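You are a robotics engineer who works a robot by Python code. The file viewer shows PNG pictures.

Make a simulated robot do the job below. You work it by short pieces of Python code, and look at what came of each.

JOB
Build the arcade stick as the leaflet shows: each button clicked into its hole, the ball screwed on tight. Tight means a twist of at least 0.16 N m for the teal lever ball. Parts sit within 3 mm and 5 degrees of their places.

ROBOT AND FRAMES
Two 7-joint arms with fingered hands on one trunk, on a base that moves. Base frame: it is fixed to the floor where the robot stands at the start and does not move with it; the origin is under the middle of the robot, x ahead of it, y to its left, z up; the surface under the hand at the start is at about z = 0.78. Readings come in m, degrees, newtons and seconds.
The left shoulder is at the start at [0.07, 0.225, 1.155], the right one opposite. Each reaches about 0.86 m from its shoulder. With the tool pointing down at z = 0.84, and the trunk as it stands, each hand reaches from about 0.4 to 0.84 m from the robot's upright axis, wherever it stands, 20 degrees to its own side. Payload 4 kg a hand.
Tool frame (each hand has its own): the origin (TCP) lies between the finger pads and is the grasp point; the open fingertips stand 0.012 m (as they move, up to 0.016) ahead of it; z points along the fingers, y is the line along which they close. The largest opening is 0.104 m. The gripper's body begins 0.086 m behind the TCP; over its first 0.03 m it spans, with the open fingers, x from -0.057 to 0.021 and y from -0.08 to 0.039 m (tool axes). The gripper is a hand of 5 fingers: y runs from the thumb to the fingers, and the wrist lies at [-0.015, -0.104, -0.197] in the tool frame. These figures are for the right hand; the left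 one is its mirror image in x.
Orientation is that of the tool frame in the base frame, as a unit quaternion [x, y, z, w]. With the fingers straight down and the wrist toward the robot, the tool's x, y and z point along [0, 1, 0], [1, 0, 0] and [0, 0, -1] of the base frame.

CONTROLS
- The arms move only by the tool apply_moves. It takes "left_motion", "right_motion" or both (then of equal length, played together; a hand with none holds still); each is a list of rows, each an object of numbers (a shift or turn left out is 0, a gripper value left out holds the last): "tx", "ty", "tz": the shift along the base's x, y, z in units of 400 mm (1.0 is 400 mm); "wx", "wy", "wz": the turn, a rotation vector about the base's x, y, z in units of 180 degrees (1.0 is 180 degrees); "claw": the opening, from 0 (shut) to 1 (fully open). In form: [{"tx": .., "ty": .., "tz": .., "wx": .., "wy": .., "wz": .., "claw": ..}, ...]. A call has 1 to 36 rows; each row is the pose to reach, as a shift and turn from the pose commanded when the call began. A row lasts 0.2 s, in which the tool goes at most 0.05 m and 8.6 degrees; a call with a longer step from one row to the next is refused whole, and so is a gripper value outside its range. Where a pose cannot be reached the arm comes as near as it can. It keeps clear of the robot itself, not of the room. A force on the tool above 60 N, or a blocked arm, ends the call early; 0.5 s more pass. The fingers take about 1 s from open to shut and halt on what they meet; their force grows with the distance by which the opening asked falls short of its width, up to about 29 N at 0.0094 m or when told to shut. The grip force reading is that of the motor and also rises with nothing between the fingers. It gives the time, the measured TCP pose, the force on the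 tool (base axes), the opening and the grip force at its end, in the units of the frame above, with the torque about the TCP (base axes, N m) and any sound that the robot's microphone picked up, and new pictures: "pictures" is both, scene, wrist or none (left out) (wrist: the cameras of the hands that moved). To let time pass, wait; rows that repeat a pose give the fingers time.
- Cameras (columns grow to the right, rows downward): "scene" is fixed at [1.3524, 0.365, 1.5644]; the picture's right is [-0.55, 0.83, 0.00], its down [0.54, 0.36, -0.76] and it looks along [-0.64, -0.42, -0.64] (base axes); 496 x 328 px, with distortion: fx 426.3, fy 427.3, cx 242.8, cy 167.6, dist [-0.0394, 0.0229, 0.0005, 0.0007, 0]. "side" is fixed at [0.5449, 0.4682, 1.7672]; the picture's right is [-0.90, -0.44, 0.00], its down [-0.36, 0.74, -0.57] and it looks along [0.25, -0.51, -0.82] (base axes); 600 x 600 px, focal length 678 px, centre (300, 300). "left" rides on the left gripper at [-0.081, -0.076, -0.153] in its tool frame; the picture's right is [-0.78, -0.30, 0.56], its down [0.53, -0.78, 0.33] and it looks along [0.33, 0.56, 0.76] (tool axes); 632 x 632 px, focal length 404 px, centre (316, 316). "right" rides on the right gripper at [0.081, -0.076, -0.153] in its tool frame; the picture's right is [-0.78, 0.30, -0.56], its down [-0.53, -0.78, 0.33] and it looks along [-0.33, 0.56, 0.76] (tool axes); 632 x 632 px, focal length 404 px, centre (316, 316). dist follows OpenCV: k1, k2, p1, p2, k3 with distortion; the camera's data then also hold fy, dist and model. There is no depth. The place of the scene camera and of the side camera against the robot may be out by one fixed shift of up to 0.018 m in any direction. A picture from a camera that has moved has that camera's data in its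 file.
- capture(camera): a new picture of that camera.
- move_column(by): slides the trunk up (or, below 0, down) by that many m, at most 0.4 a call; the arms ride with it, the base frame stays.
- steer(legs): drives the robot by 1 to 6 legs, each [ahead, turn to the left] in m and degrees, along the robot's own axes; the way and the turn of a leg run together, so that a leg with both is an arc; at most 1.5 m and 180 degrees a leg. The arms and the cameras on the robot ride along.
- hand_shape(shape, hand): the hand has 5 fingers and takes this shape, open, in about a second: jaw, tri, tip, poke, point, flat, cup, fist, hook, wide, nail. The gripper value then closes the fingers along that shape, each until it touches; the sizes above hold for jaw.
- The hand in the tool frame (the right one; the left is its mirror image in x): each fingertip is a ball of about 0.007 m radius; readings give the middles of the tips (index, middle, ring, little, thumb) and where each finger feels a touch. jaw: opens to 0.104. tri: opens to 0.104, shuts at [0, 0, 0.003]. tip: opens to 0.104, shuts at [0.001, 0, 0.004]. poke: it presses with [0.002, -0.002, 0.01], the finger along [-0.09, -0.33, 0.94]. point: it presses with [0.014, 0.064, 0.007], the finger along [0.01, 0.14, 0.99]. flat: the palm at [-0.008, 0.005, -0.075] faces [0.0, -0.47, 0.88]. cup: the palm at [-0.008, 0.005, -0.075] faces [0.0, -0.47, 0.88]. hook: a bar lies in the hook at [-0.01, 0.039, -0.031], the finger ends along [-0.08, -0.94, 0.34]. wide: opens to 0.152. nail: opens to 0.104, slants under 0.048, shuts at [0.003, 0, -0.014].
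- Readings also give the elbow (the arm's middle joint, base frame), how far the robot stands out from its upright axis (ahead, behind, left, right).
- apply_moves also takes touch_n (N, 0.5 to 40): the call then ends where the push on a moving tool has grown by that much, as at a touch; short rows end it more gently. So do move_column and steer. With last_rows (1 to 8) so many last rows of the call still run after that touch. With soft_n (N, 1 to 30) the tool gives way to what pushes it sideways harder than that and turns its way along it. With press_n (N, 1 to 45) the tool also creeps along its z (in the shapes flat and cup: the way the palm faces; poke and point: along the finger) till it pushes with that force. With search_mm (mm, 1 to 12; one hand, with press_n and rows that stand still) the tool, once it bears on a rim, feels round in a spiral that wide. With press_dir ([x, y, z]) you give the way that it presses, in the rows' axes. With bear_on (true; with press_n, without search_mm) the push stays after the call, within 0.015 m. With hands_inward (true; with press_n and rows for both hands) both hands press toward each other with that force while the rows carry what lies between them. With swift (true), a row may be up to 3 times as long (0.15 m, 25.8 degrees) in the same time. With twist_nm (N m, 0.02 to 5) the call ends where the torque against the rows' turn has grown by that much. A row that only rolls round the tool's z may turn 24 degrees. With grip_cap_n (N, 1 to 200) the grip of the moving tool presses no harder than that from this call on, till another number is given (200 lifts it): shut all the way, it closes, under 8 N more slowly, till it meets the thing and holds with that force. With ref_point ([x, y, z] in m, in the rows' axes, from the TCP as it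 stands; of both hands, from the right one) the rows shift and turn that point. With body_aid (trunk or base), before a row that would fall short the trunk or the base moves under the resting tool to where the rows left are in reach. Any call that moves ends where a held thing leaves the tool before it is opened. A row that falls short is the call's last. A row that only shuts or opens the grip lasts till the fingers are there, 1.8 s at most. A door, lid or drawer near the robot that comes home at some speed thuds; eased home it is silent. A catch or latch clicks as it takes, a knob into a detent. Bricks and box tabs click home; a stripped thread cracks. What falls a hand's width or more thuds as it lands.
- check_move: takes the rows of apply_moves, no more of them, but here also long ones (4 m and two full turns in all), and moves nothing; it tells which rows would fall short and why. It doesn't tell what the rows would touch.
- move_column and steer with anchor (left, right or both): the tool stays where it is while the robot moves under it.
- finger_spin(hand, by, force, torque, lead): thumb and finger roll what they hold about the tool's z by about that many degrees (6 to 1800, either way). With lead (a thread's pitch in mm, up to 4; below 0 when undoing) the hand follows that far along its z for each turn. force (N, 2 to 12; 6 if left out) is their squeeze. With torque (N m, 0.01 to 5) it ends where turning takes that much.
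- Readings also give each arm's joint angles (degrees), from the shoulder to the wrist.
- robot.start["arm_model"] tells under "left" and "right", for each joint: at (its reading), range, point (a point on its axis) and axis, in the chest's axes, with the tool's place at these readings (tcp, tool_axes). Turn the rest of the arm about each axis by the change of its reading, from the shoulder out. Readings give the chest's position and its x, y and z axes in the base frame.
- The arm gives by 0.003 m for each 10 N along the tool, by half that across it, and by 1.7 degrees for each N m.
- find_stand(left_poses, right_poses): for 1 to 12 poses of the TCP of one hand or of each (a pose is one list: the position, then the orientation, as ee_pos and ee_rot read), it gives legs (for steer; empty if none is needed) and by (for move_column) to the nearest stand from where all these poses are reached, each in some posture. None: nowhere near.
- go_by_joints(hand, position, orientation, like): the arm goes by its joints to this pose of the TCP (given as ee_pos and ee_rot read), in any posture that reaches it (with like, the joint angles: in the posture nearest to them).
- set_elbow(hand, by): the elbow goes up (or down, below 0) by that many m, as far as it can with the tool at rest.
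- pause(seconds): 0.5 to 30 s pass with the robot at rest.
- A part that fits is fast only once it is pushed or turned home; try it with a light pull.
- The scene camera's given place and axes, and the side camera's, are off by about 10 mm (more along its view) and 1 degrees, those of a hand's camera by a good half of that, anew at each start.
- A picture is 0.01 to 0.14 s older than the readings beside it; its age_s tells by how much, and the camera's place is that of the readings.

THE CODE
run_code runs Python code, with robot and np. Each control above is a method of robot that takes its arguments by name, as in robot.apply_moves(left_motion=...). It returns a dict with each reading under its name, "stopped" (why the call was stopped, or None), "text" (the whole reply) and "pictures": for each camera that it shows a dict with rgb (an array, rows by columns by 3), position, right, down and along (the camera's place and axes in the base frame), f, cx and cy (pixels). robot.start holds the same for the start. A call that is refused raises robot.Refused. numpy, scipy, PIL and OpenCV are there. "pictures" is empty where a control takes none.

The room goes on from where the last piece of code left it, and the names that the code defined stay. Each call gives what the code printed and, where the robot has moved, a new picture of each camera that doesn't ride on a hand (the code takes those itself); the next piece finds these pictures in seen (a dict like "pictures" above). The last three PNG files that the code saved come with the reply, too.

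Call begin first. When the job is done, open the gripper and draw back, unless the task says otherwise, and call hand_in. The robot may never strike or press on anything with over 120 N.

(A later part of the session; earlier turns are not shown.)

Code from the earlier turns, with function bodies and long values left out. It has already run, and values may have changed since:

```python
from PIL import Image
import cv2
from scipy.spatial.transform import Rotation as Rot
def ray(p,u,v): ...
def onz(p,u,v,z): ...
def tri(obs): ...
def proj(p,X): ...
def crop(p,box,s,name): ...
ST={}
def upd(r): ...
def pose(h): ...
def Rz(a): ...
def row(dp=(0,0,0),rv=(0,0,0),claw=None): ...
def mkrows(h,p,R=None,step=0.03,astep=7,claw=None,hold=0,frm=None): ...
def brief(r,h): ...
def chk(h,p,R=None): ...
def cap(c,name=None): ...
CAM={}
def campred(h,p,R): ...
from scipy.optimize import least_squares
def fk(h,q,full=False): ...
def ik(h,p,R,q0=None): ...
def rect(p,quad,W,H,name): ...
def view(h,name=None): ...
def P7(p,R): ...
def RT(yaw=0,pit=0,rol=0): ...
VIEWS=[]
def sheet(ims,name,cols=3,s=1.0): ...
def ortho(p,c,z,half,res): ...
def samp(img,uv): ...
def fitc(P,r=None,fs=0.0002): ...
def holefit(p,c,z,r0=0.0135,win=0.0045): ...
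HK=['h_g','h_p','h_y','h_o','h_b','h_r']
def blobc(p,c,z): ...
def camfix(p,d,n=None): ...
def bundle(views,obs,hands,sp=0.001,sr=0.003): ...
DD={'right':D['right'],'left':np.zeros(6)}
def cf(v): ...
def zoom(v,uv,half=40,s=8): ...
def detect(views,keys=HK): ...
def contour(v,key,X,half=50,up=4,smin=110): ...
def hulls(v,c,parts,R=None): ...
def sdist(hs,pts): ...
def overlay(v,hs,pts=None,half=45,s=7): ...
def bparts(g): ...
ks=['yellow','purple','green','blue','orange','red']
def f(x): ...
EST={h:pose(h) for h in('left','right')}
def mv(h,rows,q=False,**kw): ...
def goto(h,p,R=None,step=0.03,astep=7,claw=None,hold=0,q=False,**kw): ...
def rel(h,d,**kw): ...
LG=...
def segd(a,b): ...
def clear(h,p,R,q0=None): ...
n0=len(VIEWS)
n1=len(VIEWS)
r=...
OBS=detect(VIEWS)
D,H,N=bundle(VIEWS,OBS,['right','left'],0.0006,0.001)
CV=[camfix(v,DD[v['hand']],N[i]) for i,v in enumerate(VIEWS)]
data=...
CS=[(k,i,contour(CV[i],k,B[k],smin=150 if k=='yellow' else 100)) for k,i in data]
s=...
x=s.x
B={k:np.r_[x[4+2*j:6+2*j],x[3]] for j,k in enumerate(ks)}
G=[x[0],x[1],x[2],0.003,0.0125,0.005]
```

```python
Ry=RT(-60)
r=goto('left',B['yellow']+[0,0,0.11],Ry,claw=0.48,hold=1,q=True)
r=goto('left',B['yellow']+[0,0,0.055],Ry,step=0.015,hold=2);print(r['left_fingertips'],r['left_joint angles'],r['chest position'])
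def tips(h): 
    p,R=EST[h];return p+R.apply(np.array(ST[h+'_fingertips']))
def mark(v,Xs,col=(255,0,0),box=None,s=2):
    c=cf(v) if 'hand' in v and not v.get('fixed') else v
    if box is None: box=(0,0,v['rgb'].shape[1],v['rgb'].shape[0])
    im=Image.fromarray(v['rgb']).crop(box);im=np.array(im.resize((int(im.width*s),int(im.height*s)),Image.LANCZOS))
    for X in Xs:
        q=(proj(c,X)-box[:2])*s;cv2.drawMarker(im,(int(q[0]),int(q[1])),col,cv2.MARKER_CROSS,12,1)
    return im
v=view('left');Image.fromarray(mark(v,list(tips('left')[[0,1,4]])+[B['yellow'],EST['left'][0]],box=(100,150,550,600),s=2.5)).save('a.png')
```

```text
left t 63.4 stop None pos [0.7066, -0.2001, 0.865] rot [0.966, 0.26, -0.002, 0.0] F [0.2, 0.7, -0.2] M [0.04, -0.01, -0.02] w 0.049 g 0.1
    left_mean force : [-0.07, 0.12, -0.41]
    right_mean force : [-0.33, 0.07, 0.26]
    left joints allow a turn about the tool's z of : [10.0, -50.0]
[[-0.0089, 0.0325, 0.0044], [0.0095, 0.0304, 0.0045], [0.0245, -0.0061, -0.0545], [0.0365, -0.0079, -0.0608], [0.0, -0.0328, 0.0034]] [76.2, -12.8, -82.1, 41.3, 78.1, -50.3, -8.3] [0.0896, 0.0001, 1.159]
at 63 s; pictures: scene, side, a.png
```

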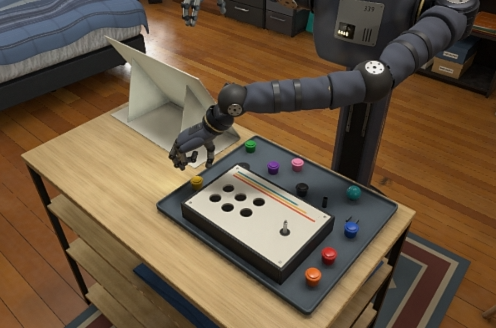

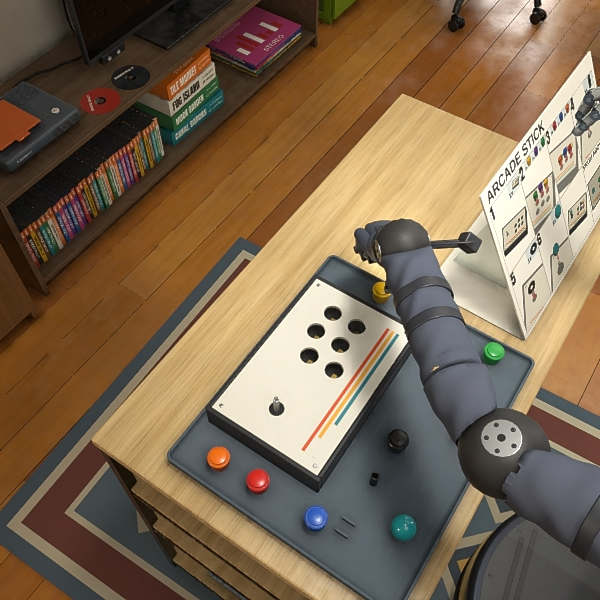

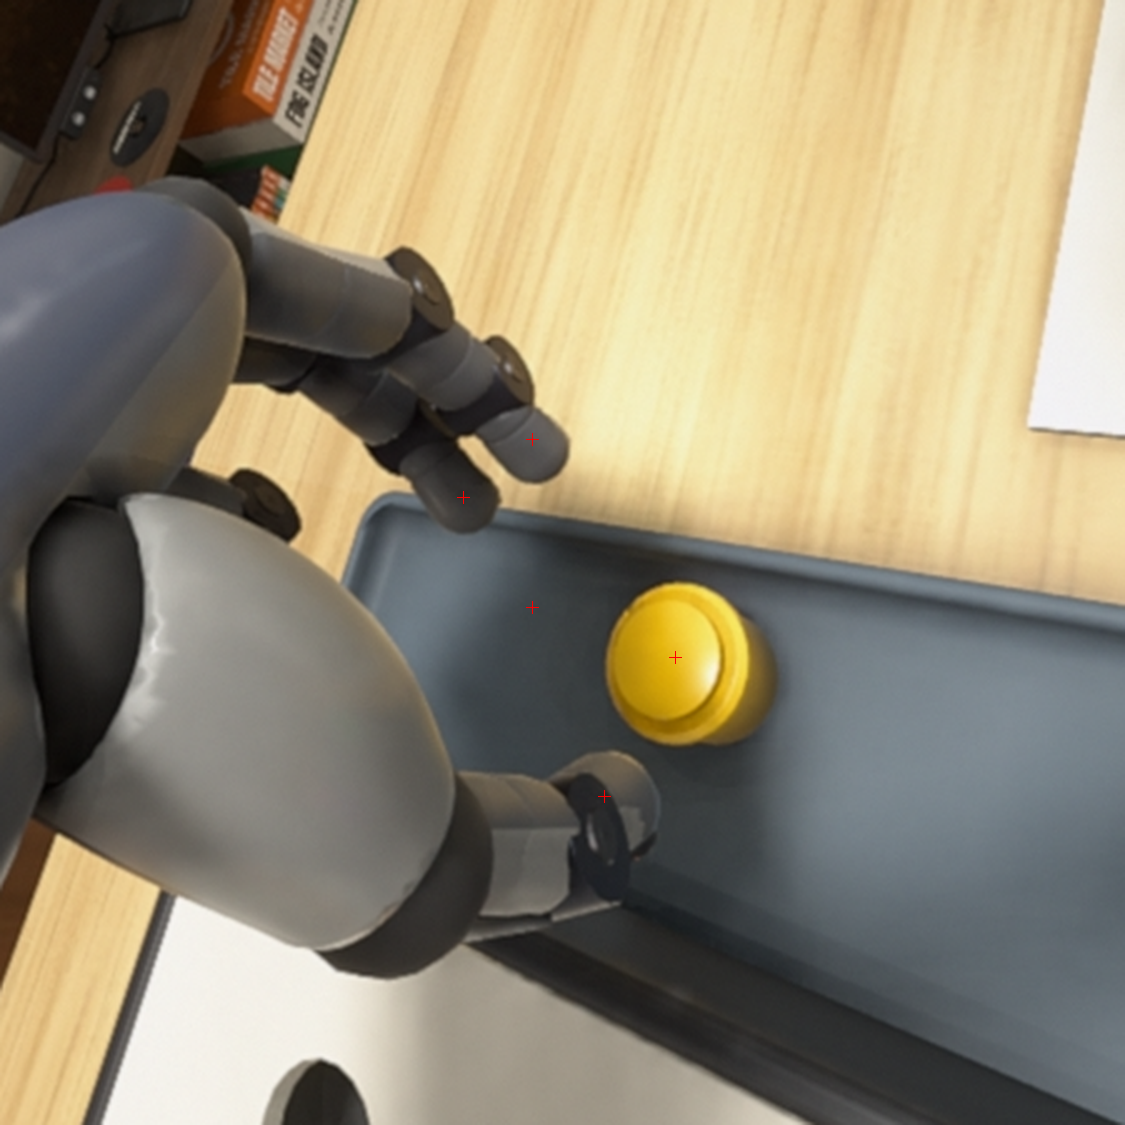

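```python
def fitbtn(v,key,c0,R=None,free='xy',smin=None,fixed=False,show=None,half=70):
    c=v if fixed else cf(v)
    pts=contour(c,key,c0,half=half,smin=smin or (150 if key=='yellow' else 100))
    n=len(free)
    def f(x):
        X=np.array(c0,float);X[:n]=x
        d=sdist(hulls(c,X,BP,R),pts);return d
    s=least_squares(f,np.array(c0[:n],float),x_scale=0.001,loss='cauchy',f_scale=0.6)
    X=np.array(c0,float);X[:n]=s.x
    if show: Image.fromarray(overlay(c,hulls(c,X,BP,R),pts,half,7)).save(show)
    return X,(np.abs(s.fun)<1).mean()
BP=[[(0.0125,-0.0216),(0.0142,-0.016),(0.0142,0)],[(0.0164,-0.0015),(0.0169,0),(0.0164,0.0015)],[(0.012,0),(0.012,0.004),(0.007,0.0055)]]
print(fitbtn(v,'yellow',B['yellow']),EST['left'][0])
r=goto('left',B['yellow']+[0,0,0.0025],Ry,step=0.006,hold=1,touch_n=4)
v=view('left');X,q=fitbtn(v,'yellow',B['yellow'],show='b.png');print(X,q)
Image.fromarray(mark(v,list(tips('left')[[0,1,4]])+[B['yellow'],EST['left'][0]],box=(180,250,480,550),s=3.5)).save('a.png')
```

```text
(array([ 0.70713324, -0.20058029,  0.81100677]), np.float64(0.625)) [ 0.70736084 -0.20116486  0.86575507]
left t 65.8 stop None pos [0.7085, -0.2002, 0.8143] rot [0.966, 0.258, 0.0, -0.002] F [0.8, -0.6, -0.3] M [0.05, 0.0, 0.02] w 0.049 g 0.1
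    left joints allow a turn about the tool's z of : [10.0, -40.0]
[ 0.70691223 -0.20102343  0.81100677] 0.5030674846625767
at 66 s; pictures: scene, side, b.png, a.png
```

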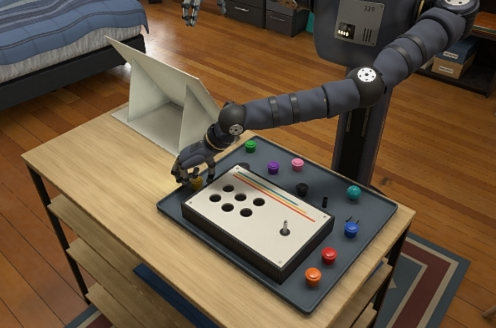

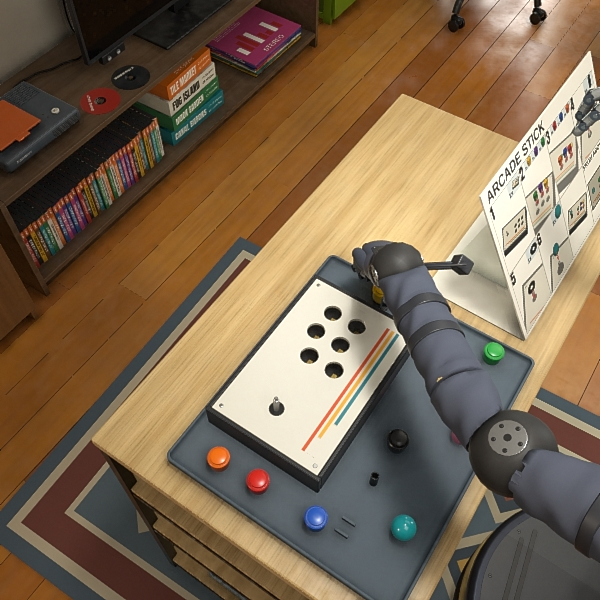

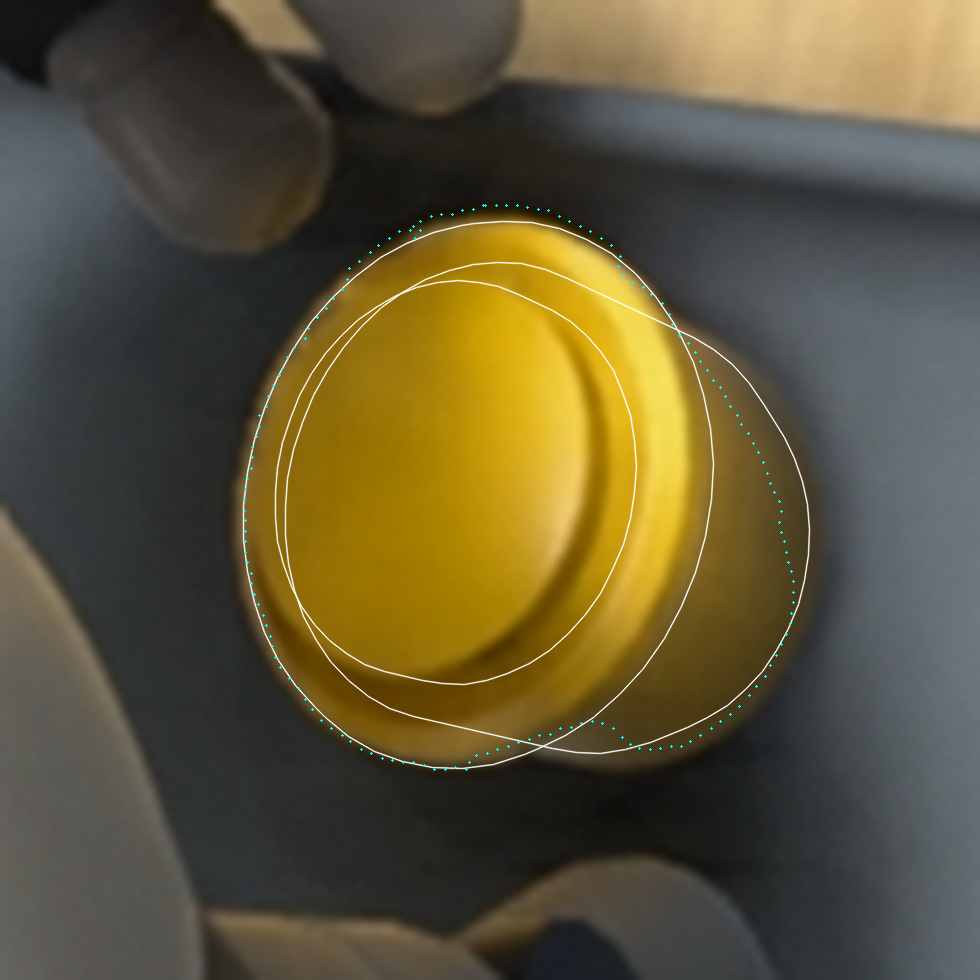

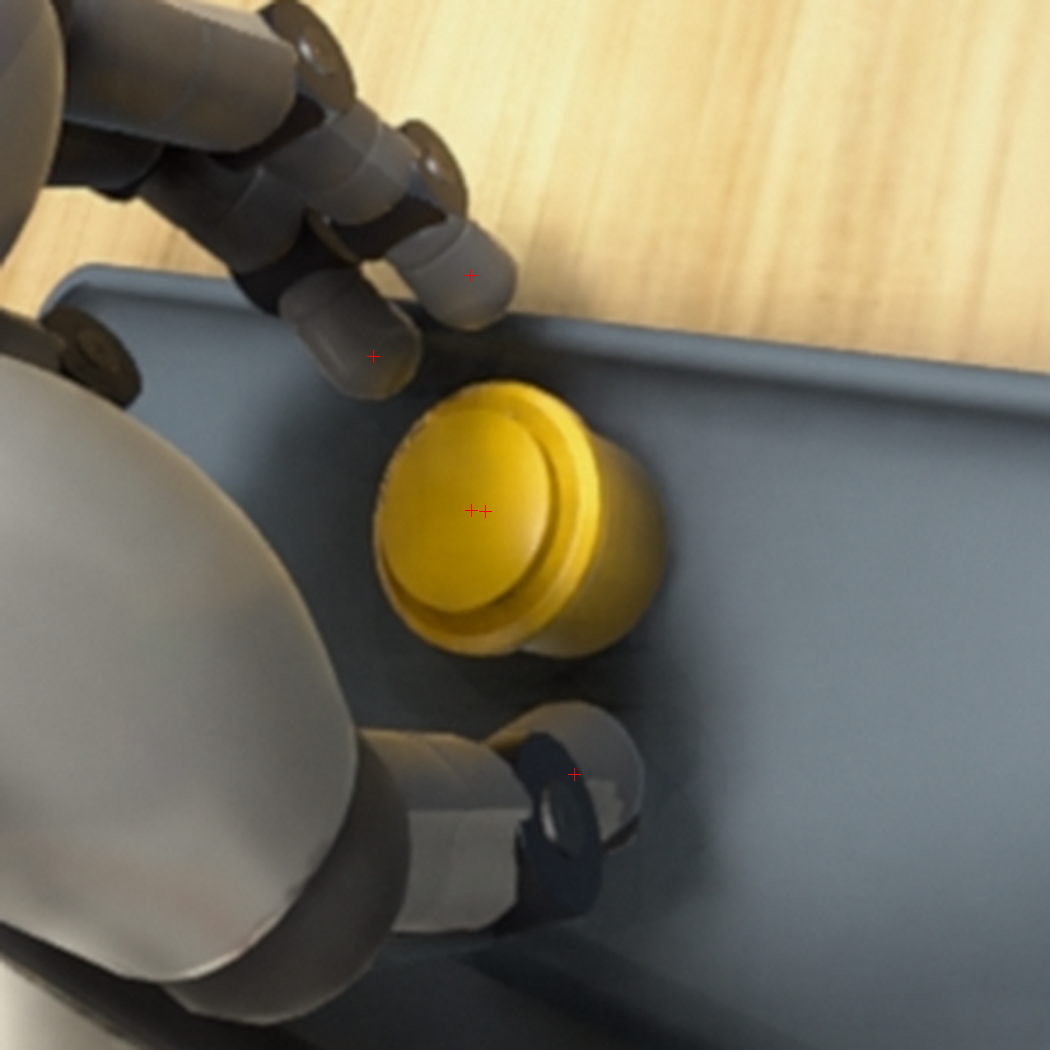

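```python
vpre=v
r=mv('left',[row((0,0,0.0005),claw=0.48),row((0,0,0.0005),claw=0.0),row((0,0,0.0005),claw=0.0),row((0,0,0.0005),claw=0.0)],grip_cap_n=7.5);print(r['left_fingertips'])
v1=view('left')
r=rel('left',(0,0,0.025),step=0.008,hold=1);print(r['left_fingertips'])
v2=view('left')
sheet([zoom(x,(320,400),85,4) for x in(vpre,v1,v2)],'a.png')
```

```text
left t 67.7 stop None pos [0.7083, -0.2002, 0.8142] rot [0.966, 0.259, 0.0, -0.002] F [-1.0, 0.7, -0.6] M [0.02, 0.03, 0.01] w 0.0281 g 6.2
    left_mean force : [-0.25, -0.09, 0.33]
    left_touch : [[-0.0062, 0.015, 0.0049], [0.0057, 0.0157, 0.0042], None, None, [0.002, -0.0171, 0.0028]]
    right_mean force : [-0.01, 0.22, -0.13]
    left joints allow a turn about the tool's z of : [10.0, -40.0]
[[-0.0077, 0.0196, 0.003], [0.0083, 0.0197, 0.0043], [0.0257, -0.007, -0.0595], [0.0363, -0.0085, -0.0656], [0.0002, -0.0235, 0.0026]]
left t 68.9 stop None pos [0.7066, -0.2016, 0.8391] rot [0.966, 0.259, 0.0, -0.002] F [0.7, -0.4, 0.0] M [0.0, -0.01, -0.02] w 0.0292 g 7.6
    left_touch : [[-0.0064, 0.0144, 0.0043], [0.0062, 0.0149, 0.0037], None, None, [0.0012, -0.0164, 0.0029]]
    left joints allow a turn about the tool's z of : [10.0, -50.0]
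[[-0.0086, 0.0203, 0.0038], [0.0091, 0.0191, 0.0042], [0.0248, -0.0048, -0.0662], [0.0369, -0.0044, -0.0718], [0.0002, -0.0224, 0.0037]]
at 69 s; pictures: scene, side
```

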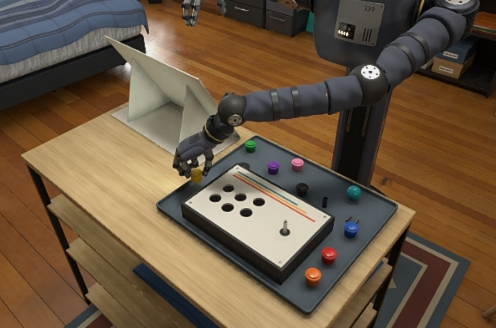

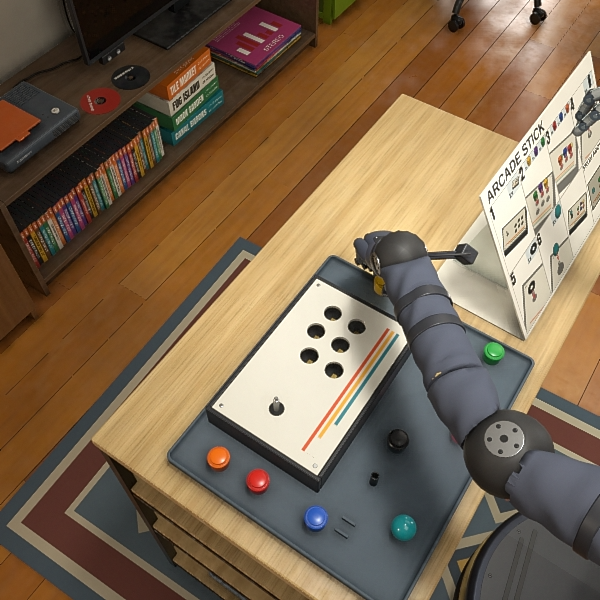

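```python
r=rel('left',(0,0,0.055),step=0.015,q=True)
Rh=RT(-45)
chk('left',H['h_y']+[0,0,0.04],Rh)
r=goto('left',H['h_y']+[0,0,0.05],Rh,step=0.015,astep=4,hold=2);print(r['left_joint angles'])
v3=view('left')
sheet([zoom(x,(320,400),85,4) for x in(vpre,v1,v2)],'a.png')
Image.fromarray(mark(v3,[H[k] for k in HK],box=(150,200,600,632),s=2.5)).save('b.png')
```

```text
every row is in reach
left fingertips at the last pose, as now bent (base frame): [[0.765, -0.124, 0.875], [0.778, -0.111, 0.875], [0.772, -0.082, 0.945], [0.78, -0.074, 0.95], [0.742, -0.088, 0.876]]
left t 72.3 stop None pos [0.7571, -0.1016, 0.891] rot [0.925, 0.381, 0.001, -0.001] F [-0.1, 1.0, 0.1] M [0.0, 0.0, 0.0] w 0.0285 g 7.0
    left_mean force : [-0.32, 0.43, 0.03]
    left_touch : [[-0.0061, 0.0143, 0.0043], [0.0059, 0.0154, 0.0045], None, None, [0.0014, -0.0174, 0.003]]
    right_mean force : [0.18, 0.06, -0.04]
    left joints allow a turn about the tool's z of : [30.0, -70.0]
[80.7, 0.8, -85.9, 52.2, 75.4, -50.7, 7.9]
at 72 s; pictures: scene, side, b.png
```

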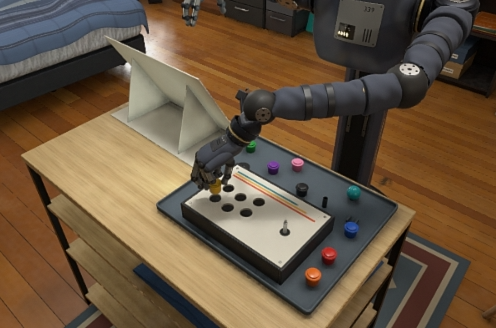

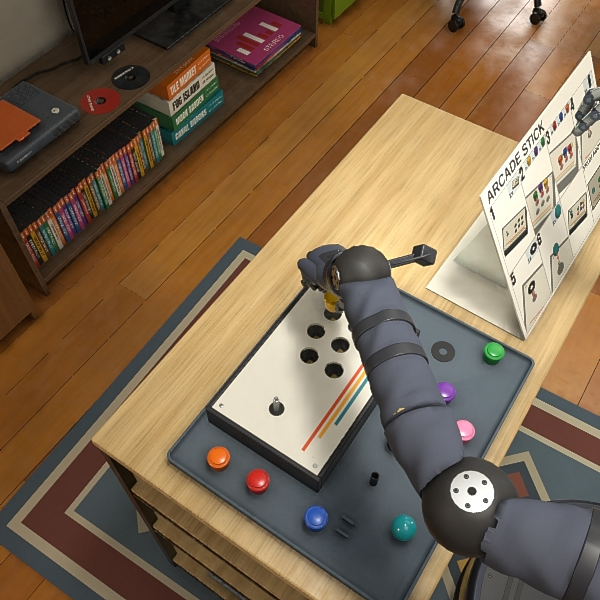

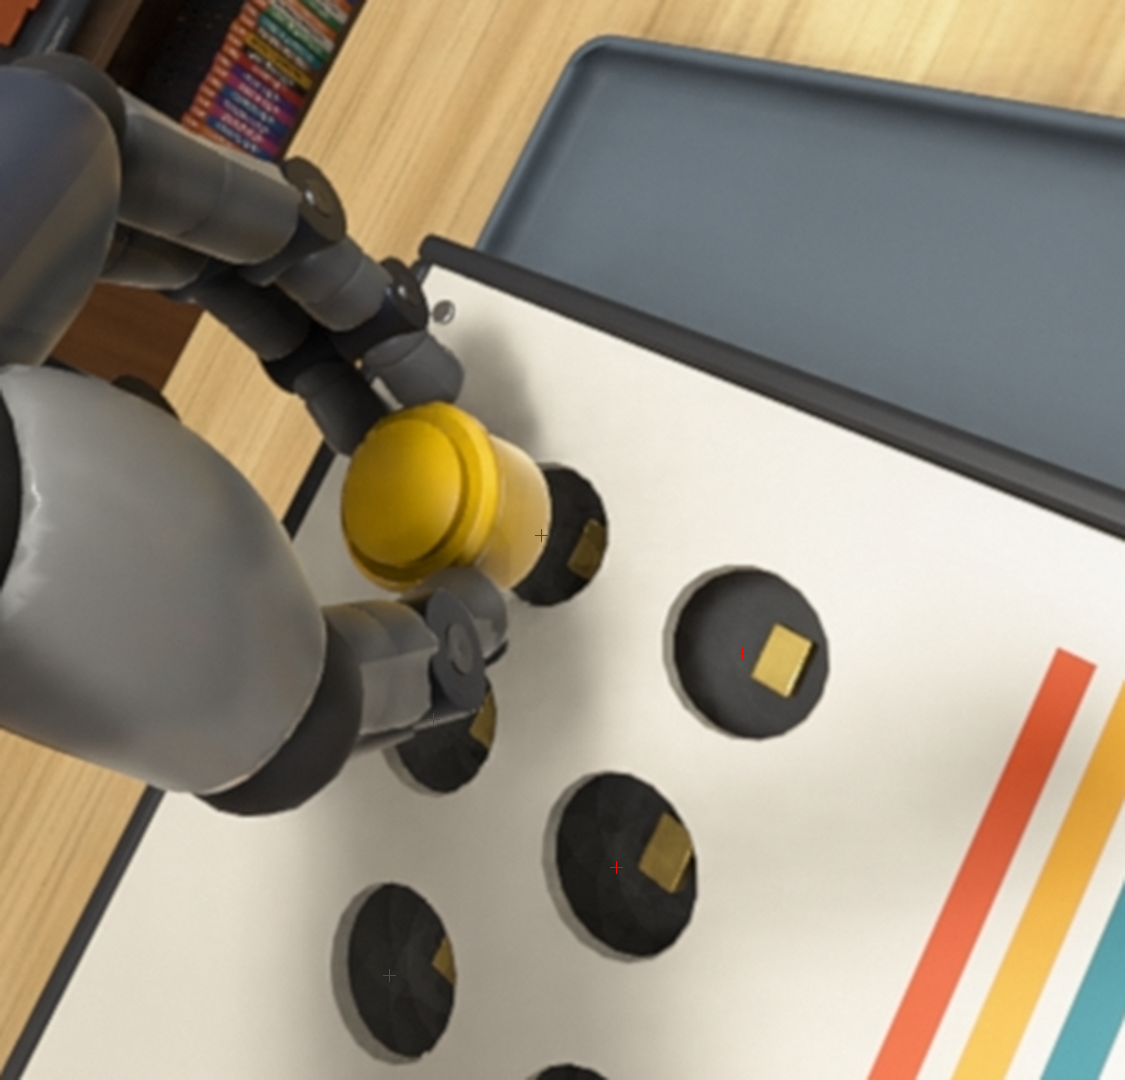

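```python
sheet([zoom(x,(320,400),70,6) for x in(vpre,v1,v2,v3)],'a.png',2)
```

```text
at 72 s; pictures: a.png
```

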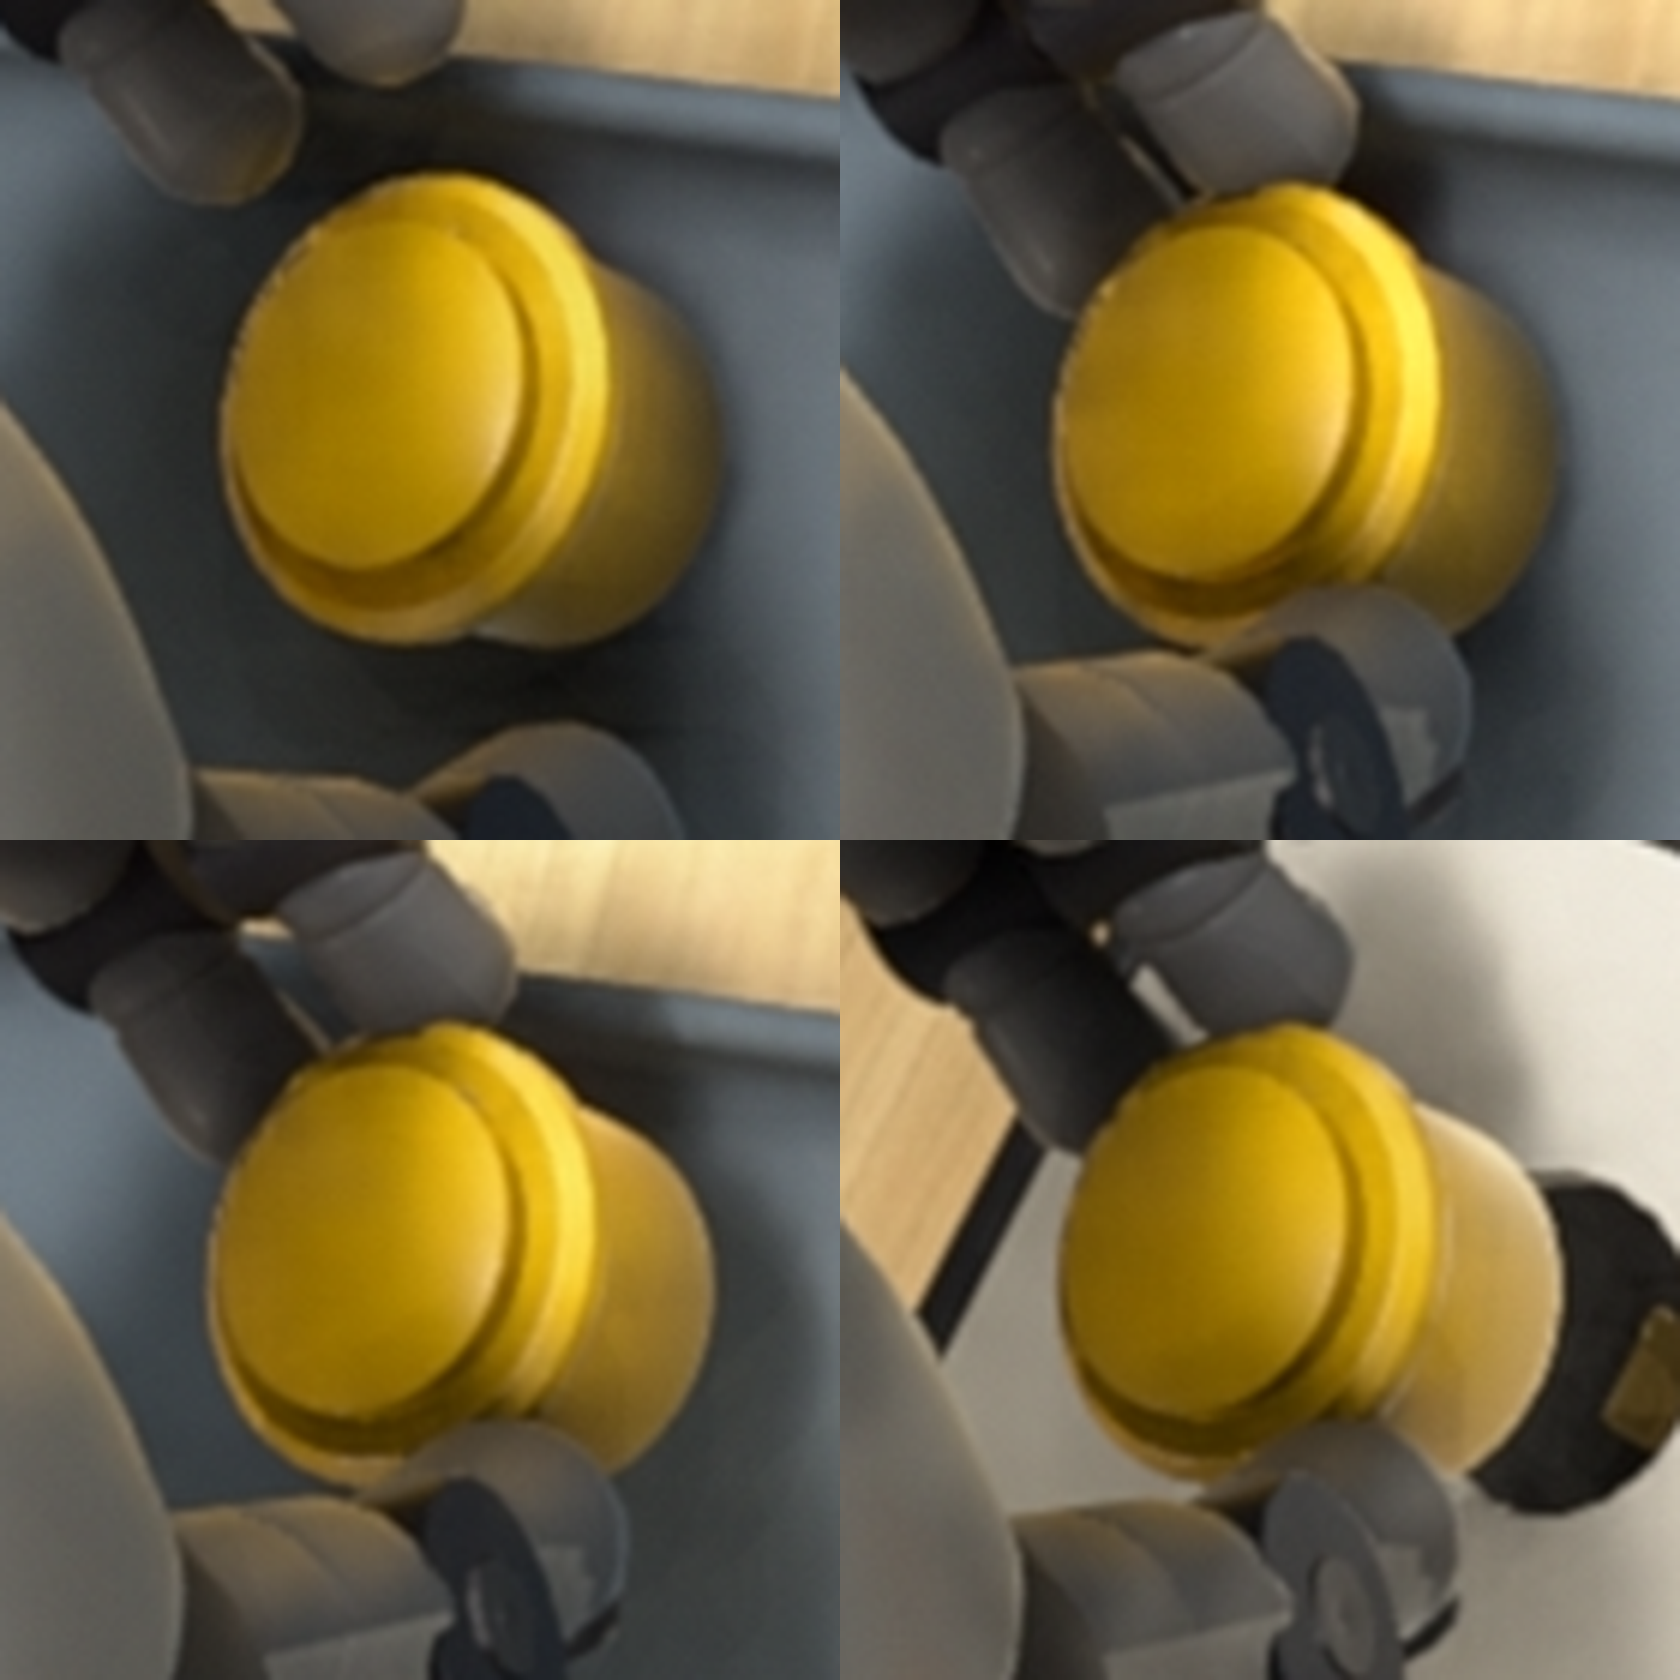

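```python
for h in('left','right'):
    vs=[v for v in VIEWS if v['hand']==h]
    t=np.mean([v['tcp'][1].inv().apply(v['position']-v['tcp'][0]) for v in vs],0)
    M=np.mean([v['tcp'][1].inv().apply(np.array([v['right'],v['down'],v['along']])) for v in vs],0)
    U,_,Vt=np.linalg.svd(M);CAM[h]=(t,U@Vt);print(h,t.round(4))
def tcp_of(c,h):
    # c: corrected camera -> tool pose
    t,M=CAM[h];d=DD[h]
    A=np.array([c['right'],c['down'],c['along']]).T@Rot.from_rotvec(d[3:6]).as_matrix().T
    pos=c['position']-A@d[:3];R=Rot.from_matrix(A@M)
    return pos-R.apply(t),R
FILLED=set()
def locate(v,extra=()):
    c=cf(v);obs=[]
    for k in HK:
        if k in FILLED: continue
        z=H[k][2];f=holefit(c,H[k],z,0.0147,0.004)
        if f and f[2]>0.75 and abs(f[1]-0.0147)<0.0006: obs.append((H[k],proj(c,np.r_[f[0],z])))
    obs+=list(extra)
    if not obs: return c,0
    def g(n):
        cc=camfix(v,DD[v['hand']],n)
        return np.concatenate([(proj(cc,X)-uv)/0.25 for X,uv in obs]+[n/np.array([0.0007]*3+[0.001]*3)])
    s=least_squares(g,np.zeros(6),x_scale=0.001)
    return camfix(v,DD[v['hand']],s.x),len(obs)
c,n=locate(v3);p,R=tcp_of(c,'left');print(n,p.round(4),EST['left'][0].round(4),tcp_of(cf(v3),'left')[0].round(4),np.degrees((R*Rh.inv()).as_rotvec()).round(2))
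off=np.array([0.0004,-0.0006,0])
err=H['h_y']-(p+R.apply(off));print(err)
r=rel('left',(err[0],err[1],0.872-p[2]),step=0.008,hold=2)
v4=view('left');c,n=locate(v4);p,R=tcp_of(c,'left');err=H['h_y']-(p+R.apply(off));print(n,p.round(4),err.round(4))
im=overlay(c,hulls(c,H['h_y'],[[(0.0147,0)]])+hulls(c,p+R.apply(off+[0,0,0.002]),BP,None),None,70,8);Image.fromarray(im).save('a.png')
```

```text
left [-0.0808 -0.0761 -0.1527]
right [ 0.081  -0.0767 -0.1534]
2 [ 0.7579 -0.102   0.8897] [ 0.7581 -0.1021  0.8903] [ 0.7582 -0.1026  0.8894] [ 0.14  0.08 -0.06]
[ 0.00063844 -0.00101097 -0.04960204]
left t 73.4 stop None pos [0.7581, -0.1041, 0.8716] rot [0.925, 0.381, 0.001, -0.001] F [0.3, 0.1, 0.0] M [0.01, -0.04, 0.01] w 0.0285 g 8.0
    left_mean force : [0.62, -0.12, 0.01]
    left_touch : [[-0.0062, 0.0153, 0.0035], [0.0058, 0.015, 0.0039], None, None, [0.0012, -0.0168, 0.0032]]
    right_mean force : [-0.08, 0.54, -0.17]
    left joints allow a turn about the tool's z of : [30.0, -70.0]
2 [ 0.7588 -0.1031  0.8722] [-0.0002  0.0001 -0.0321]
at 73 s; pictures: scene, side, a.png
```

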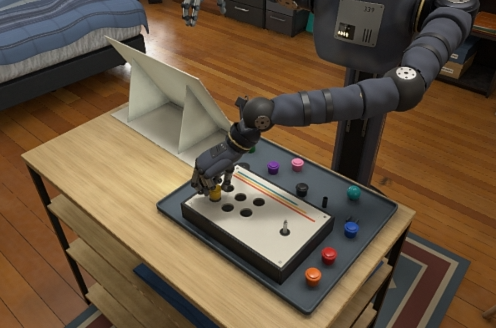

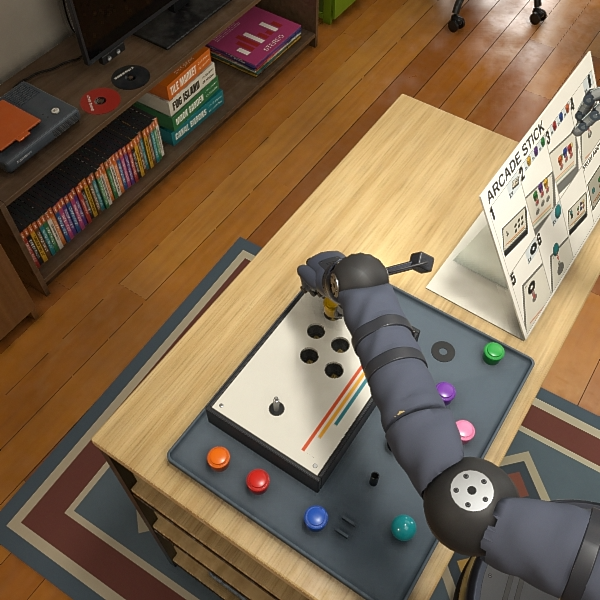

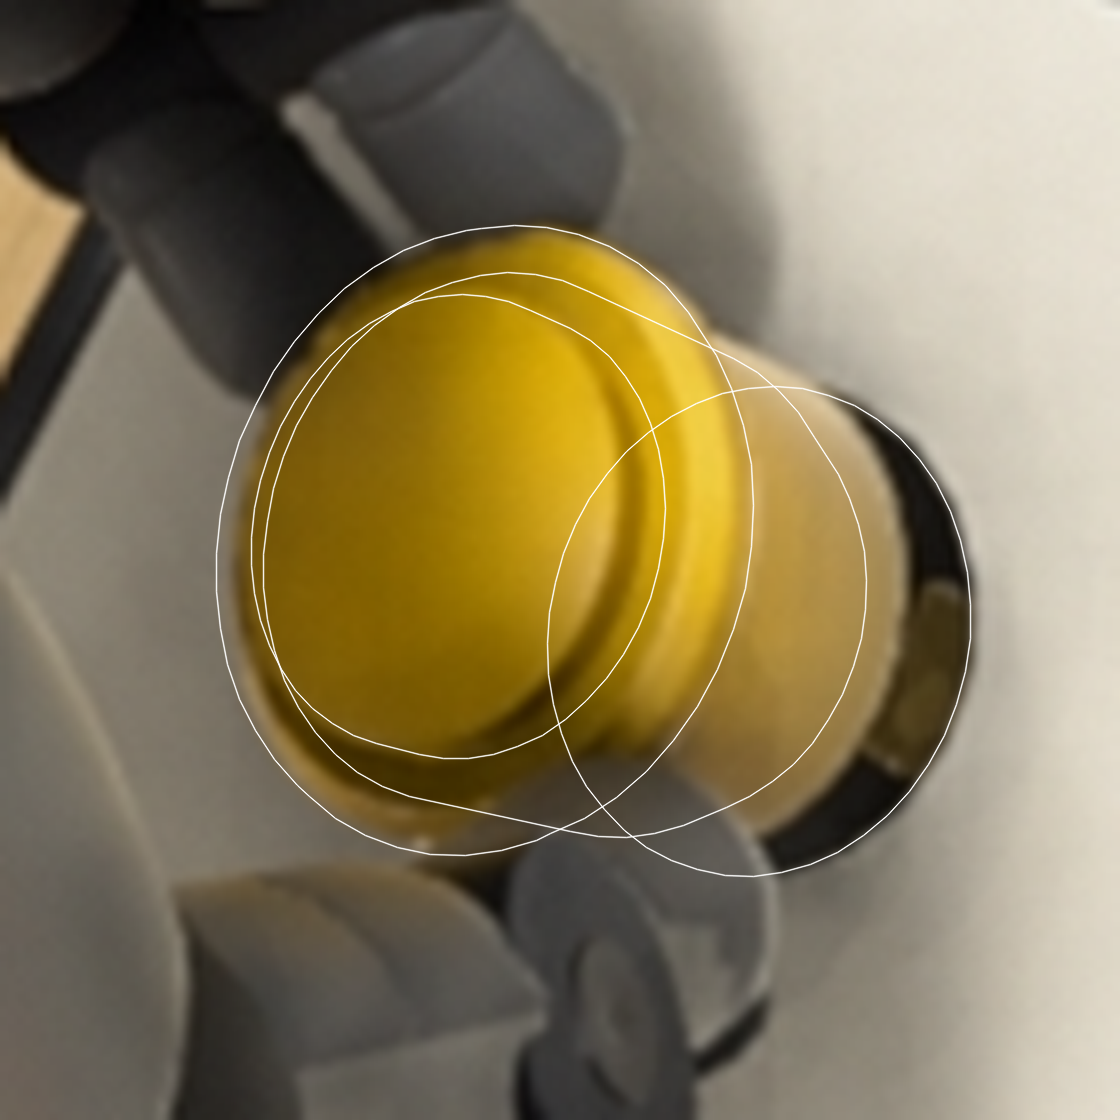

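```python
r=rel('left',(0,0,-0.0175),step=0.0015,hold=2,touch_n=3)
v5=view('left');c,n=locate(v5);p,R=tcp_of(c,'left');err=H['h_y']-(p+R.apply(off));print(n,p.round(4),err.round(4))
im=overlay(c,hulls(c,H['h_y'],[[(0.0147,0)]]),None,70,8);Image.fromarray(im).save('a.png')
```

```text
left t 76.4 stop None pos [0.7587, -0.103, 0.8559] rot [0.925, 0.381, 0.001, -0.001] F [0.1, 0.7, 0.3] M [-0.01, 0.0, 0.02] w 0.0281 g 7.6
    left_mean force : [-0.04, 0.2, -0.07]
    left_touch : [[-0.0062, 0.0152, 0.0041], [0.0076, 0.0152, 0.0038], None, None, [0.0, -0.0167, 0.0032]]
    right_mean force : [0.22, -0.09, 0.24]
    left joints allow a turn about the tool's z of : [30.0, -70.0]
2 [ 0.7587 -0.1033  0.8551] [-0.0001  0.0002 -0.015 ]
at 76 s; pictures: scene, side, a.png
```

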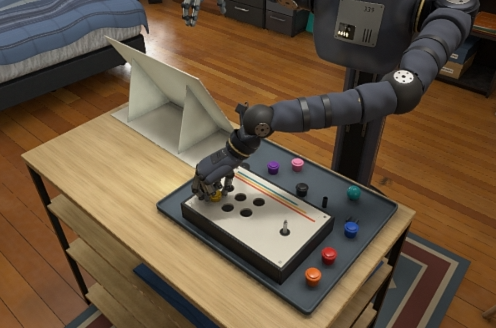

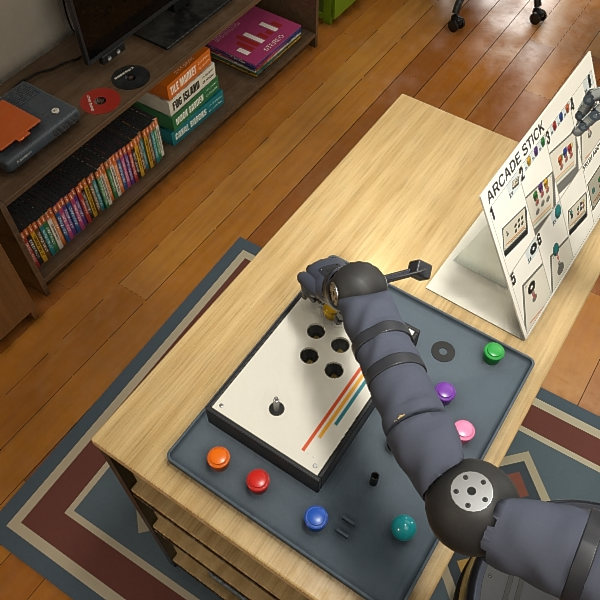

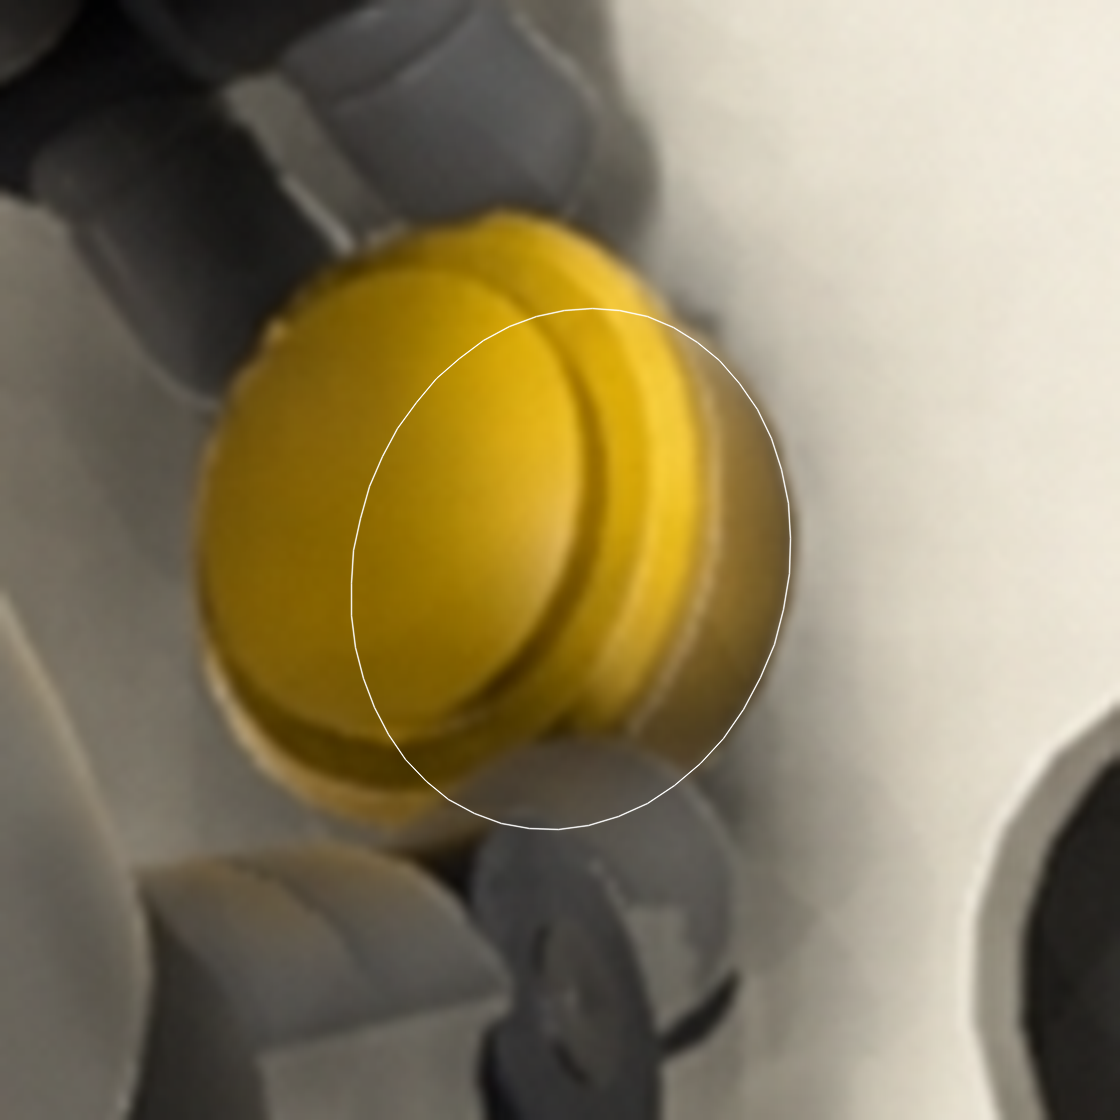

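```python
r=rel('left',(0,0,-0.002),step=0.001,hold=1,touch_n=3)
r=mv('left',[row(claw=0.36),row(claw=0.42),row(claw=0.42)])
v6=view('left')
r=rel('left',(0,0,0.045),step=0.012,hold=1)
v7=view('left')
sheet([zoom(v6,(325,400),70,6),zoom(v7,proj(cf(v7),H['h_y']),70,6)],'a.png',2)
```

```text
left t 77.4 stop None pos [0.7594, -0.103, 0.8531] rot [0.925, 0.381, 0.001, -0.001] F [0.6, 1.0, -0.2] M [0.0, 0.02, 0.03] w 0.0281 g 7.6
    left_touch : [[-0.0065, 0.0159, 0.0043], [0.007, 0.0156, 0.0042], None, None, [0.0003, -0.017, 0.0031]]
    left joints allow a turn about the tool's z of : [30.0, -70.0]
left t 79.2 stop None pos [0.7594, -0.1031, 0.8532] rot [0.925, 0.381, 0.001, -0.001] F [-0.4, -0.6, -0.1] M [0.0, 0.03, -0.02] w 0.0446 g 0.1
    left_mean force : [0.14, 0.13, 0.1]
    right_mean force : [0.17, -0.19, 0.12]
    left joints allow a turn about the tool's z of : [30.0, -70.0]
left t 80.4 stop None pos [0.7568, -0.1033, 0.8977] rot [0.925, 0.381, 0.001, -0.001] F [-0.3, -0.3, 0.7] M [0.01, 0.0, -0.01] w 0.0446 g 0.1
    left joints allow a turn about the tool's z of : [30.0, -70.0]
at 80 s; pictures: scene, side, a.png
```

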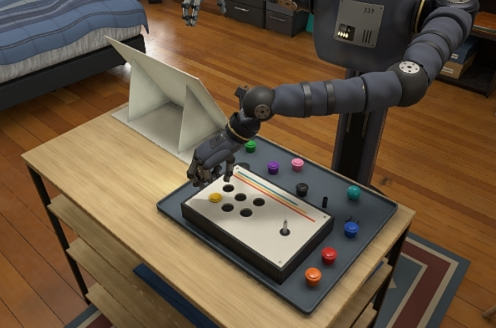

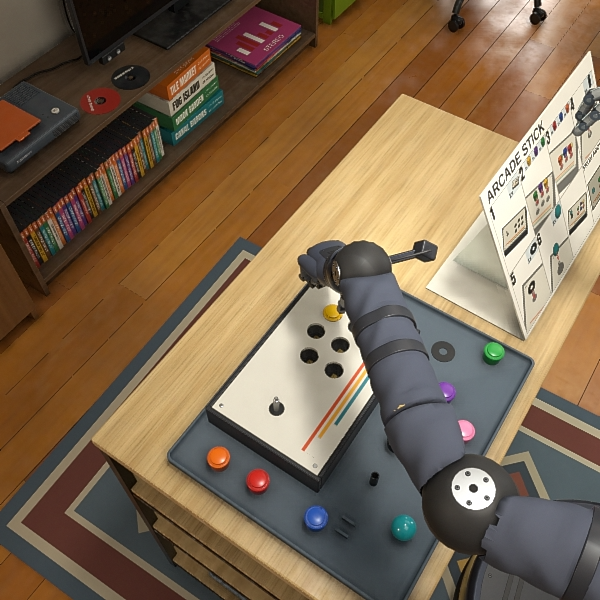

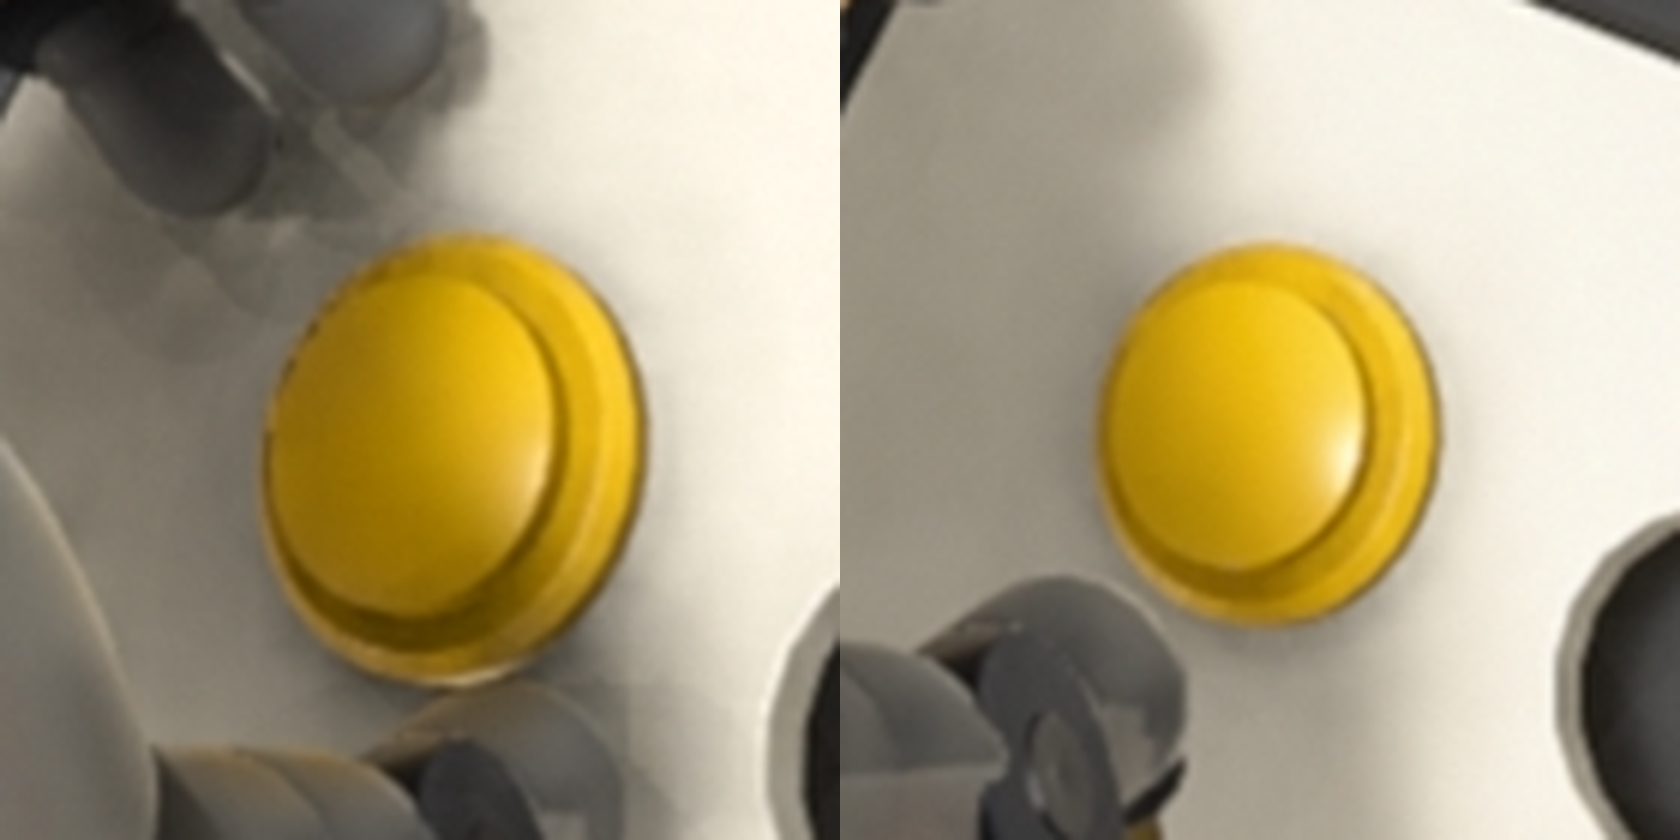

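```python
FILLED.add('h_y')
r=upd(robot.hand_shape(shape='poke',hand='left'));print(r['left_fingertips'])
PK={'left':np.array([-0.002,-0.002,0.01]),'right':np.array([0.002,-0.002,0.01])}
r=goto('left',H['h_y']+[0,0,0.02]-Rh.apply(PK['left']),Rh,step=0.01,hold=1)
v=view('left');Image.fromarray(mark(v,[tips('left')[0],H['h_y']+[0,0,0.01]],box=(180,250,480,550),s=3)).save('a.png')
r=rel('left',(0,0,-0.016),step=0.001,touch_n=3);print(r['text'][:200])
```

```text
[[-0.002, 0.0059, 0.0045], [0.0098, -0.0041, -0.0416], [0.025, -0.0068, -0.0519], [0.0388, -0.0092, -0.0546], [-0.0103, 0.0007, -0.0393]]
left t 83.0 stop None pos [0.7617, -0.1027, 0.8694] rot [0.925, 0.381, 0.001, -0.001] F [-0.2, 0.2, -0.3] M [0.02, 0.0, 0.02] w 0.0 g 0.0
    left joints allow a turn about the tool's z of : [30.0, -70.0]
left t 86.7 stop stopped in row 16 (left hand): the force on the tool changed by as much as was asked; the commanded pose now lies on the row's line, as far along as the tool got pos [0.7615, -0.1025, 0.8613] rot [0.925, 0.381, 0.001, -0.001] F [0.7, 0.0, -0.3] M [0.02, 0.0, 0.04] w 0.0 g 0.0
    left joints allow a turn about the tool's z of : [30.0, -70.0]
    stopped in row 16 (left hand) : the force on the tool changed by as much as was asked; the commanded pose now lies on the row's line, as far along as the tool got
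time: 86.7
left_ee_pos: [0.7615, -0.1025, 0.8613]
left_ee_rot: [0.925, 0.381, 0.001, -0.001]
left_wrist_force: [0.7, 0.0, -0.3]
left_moment: [0.02, 0.0, 0.04]
left_width: 0.0
left_grip_force: 0.0
left
at 87 s; pictures: scene, side, a.png
```

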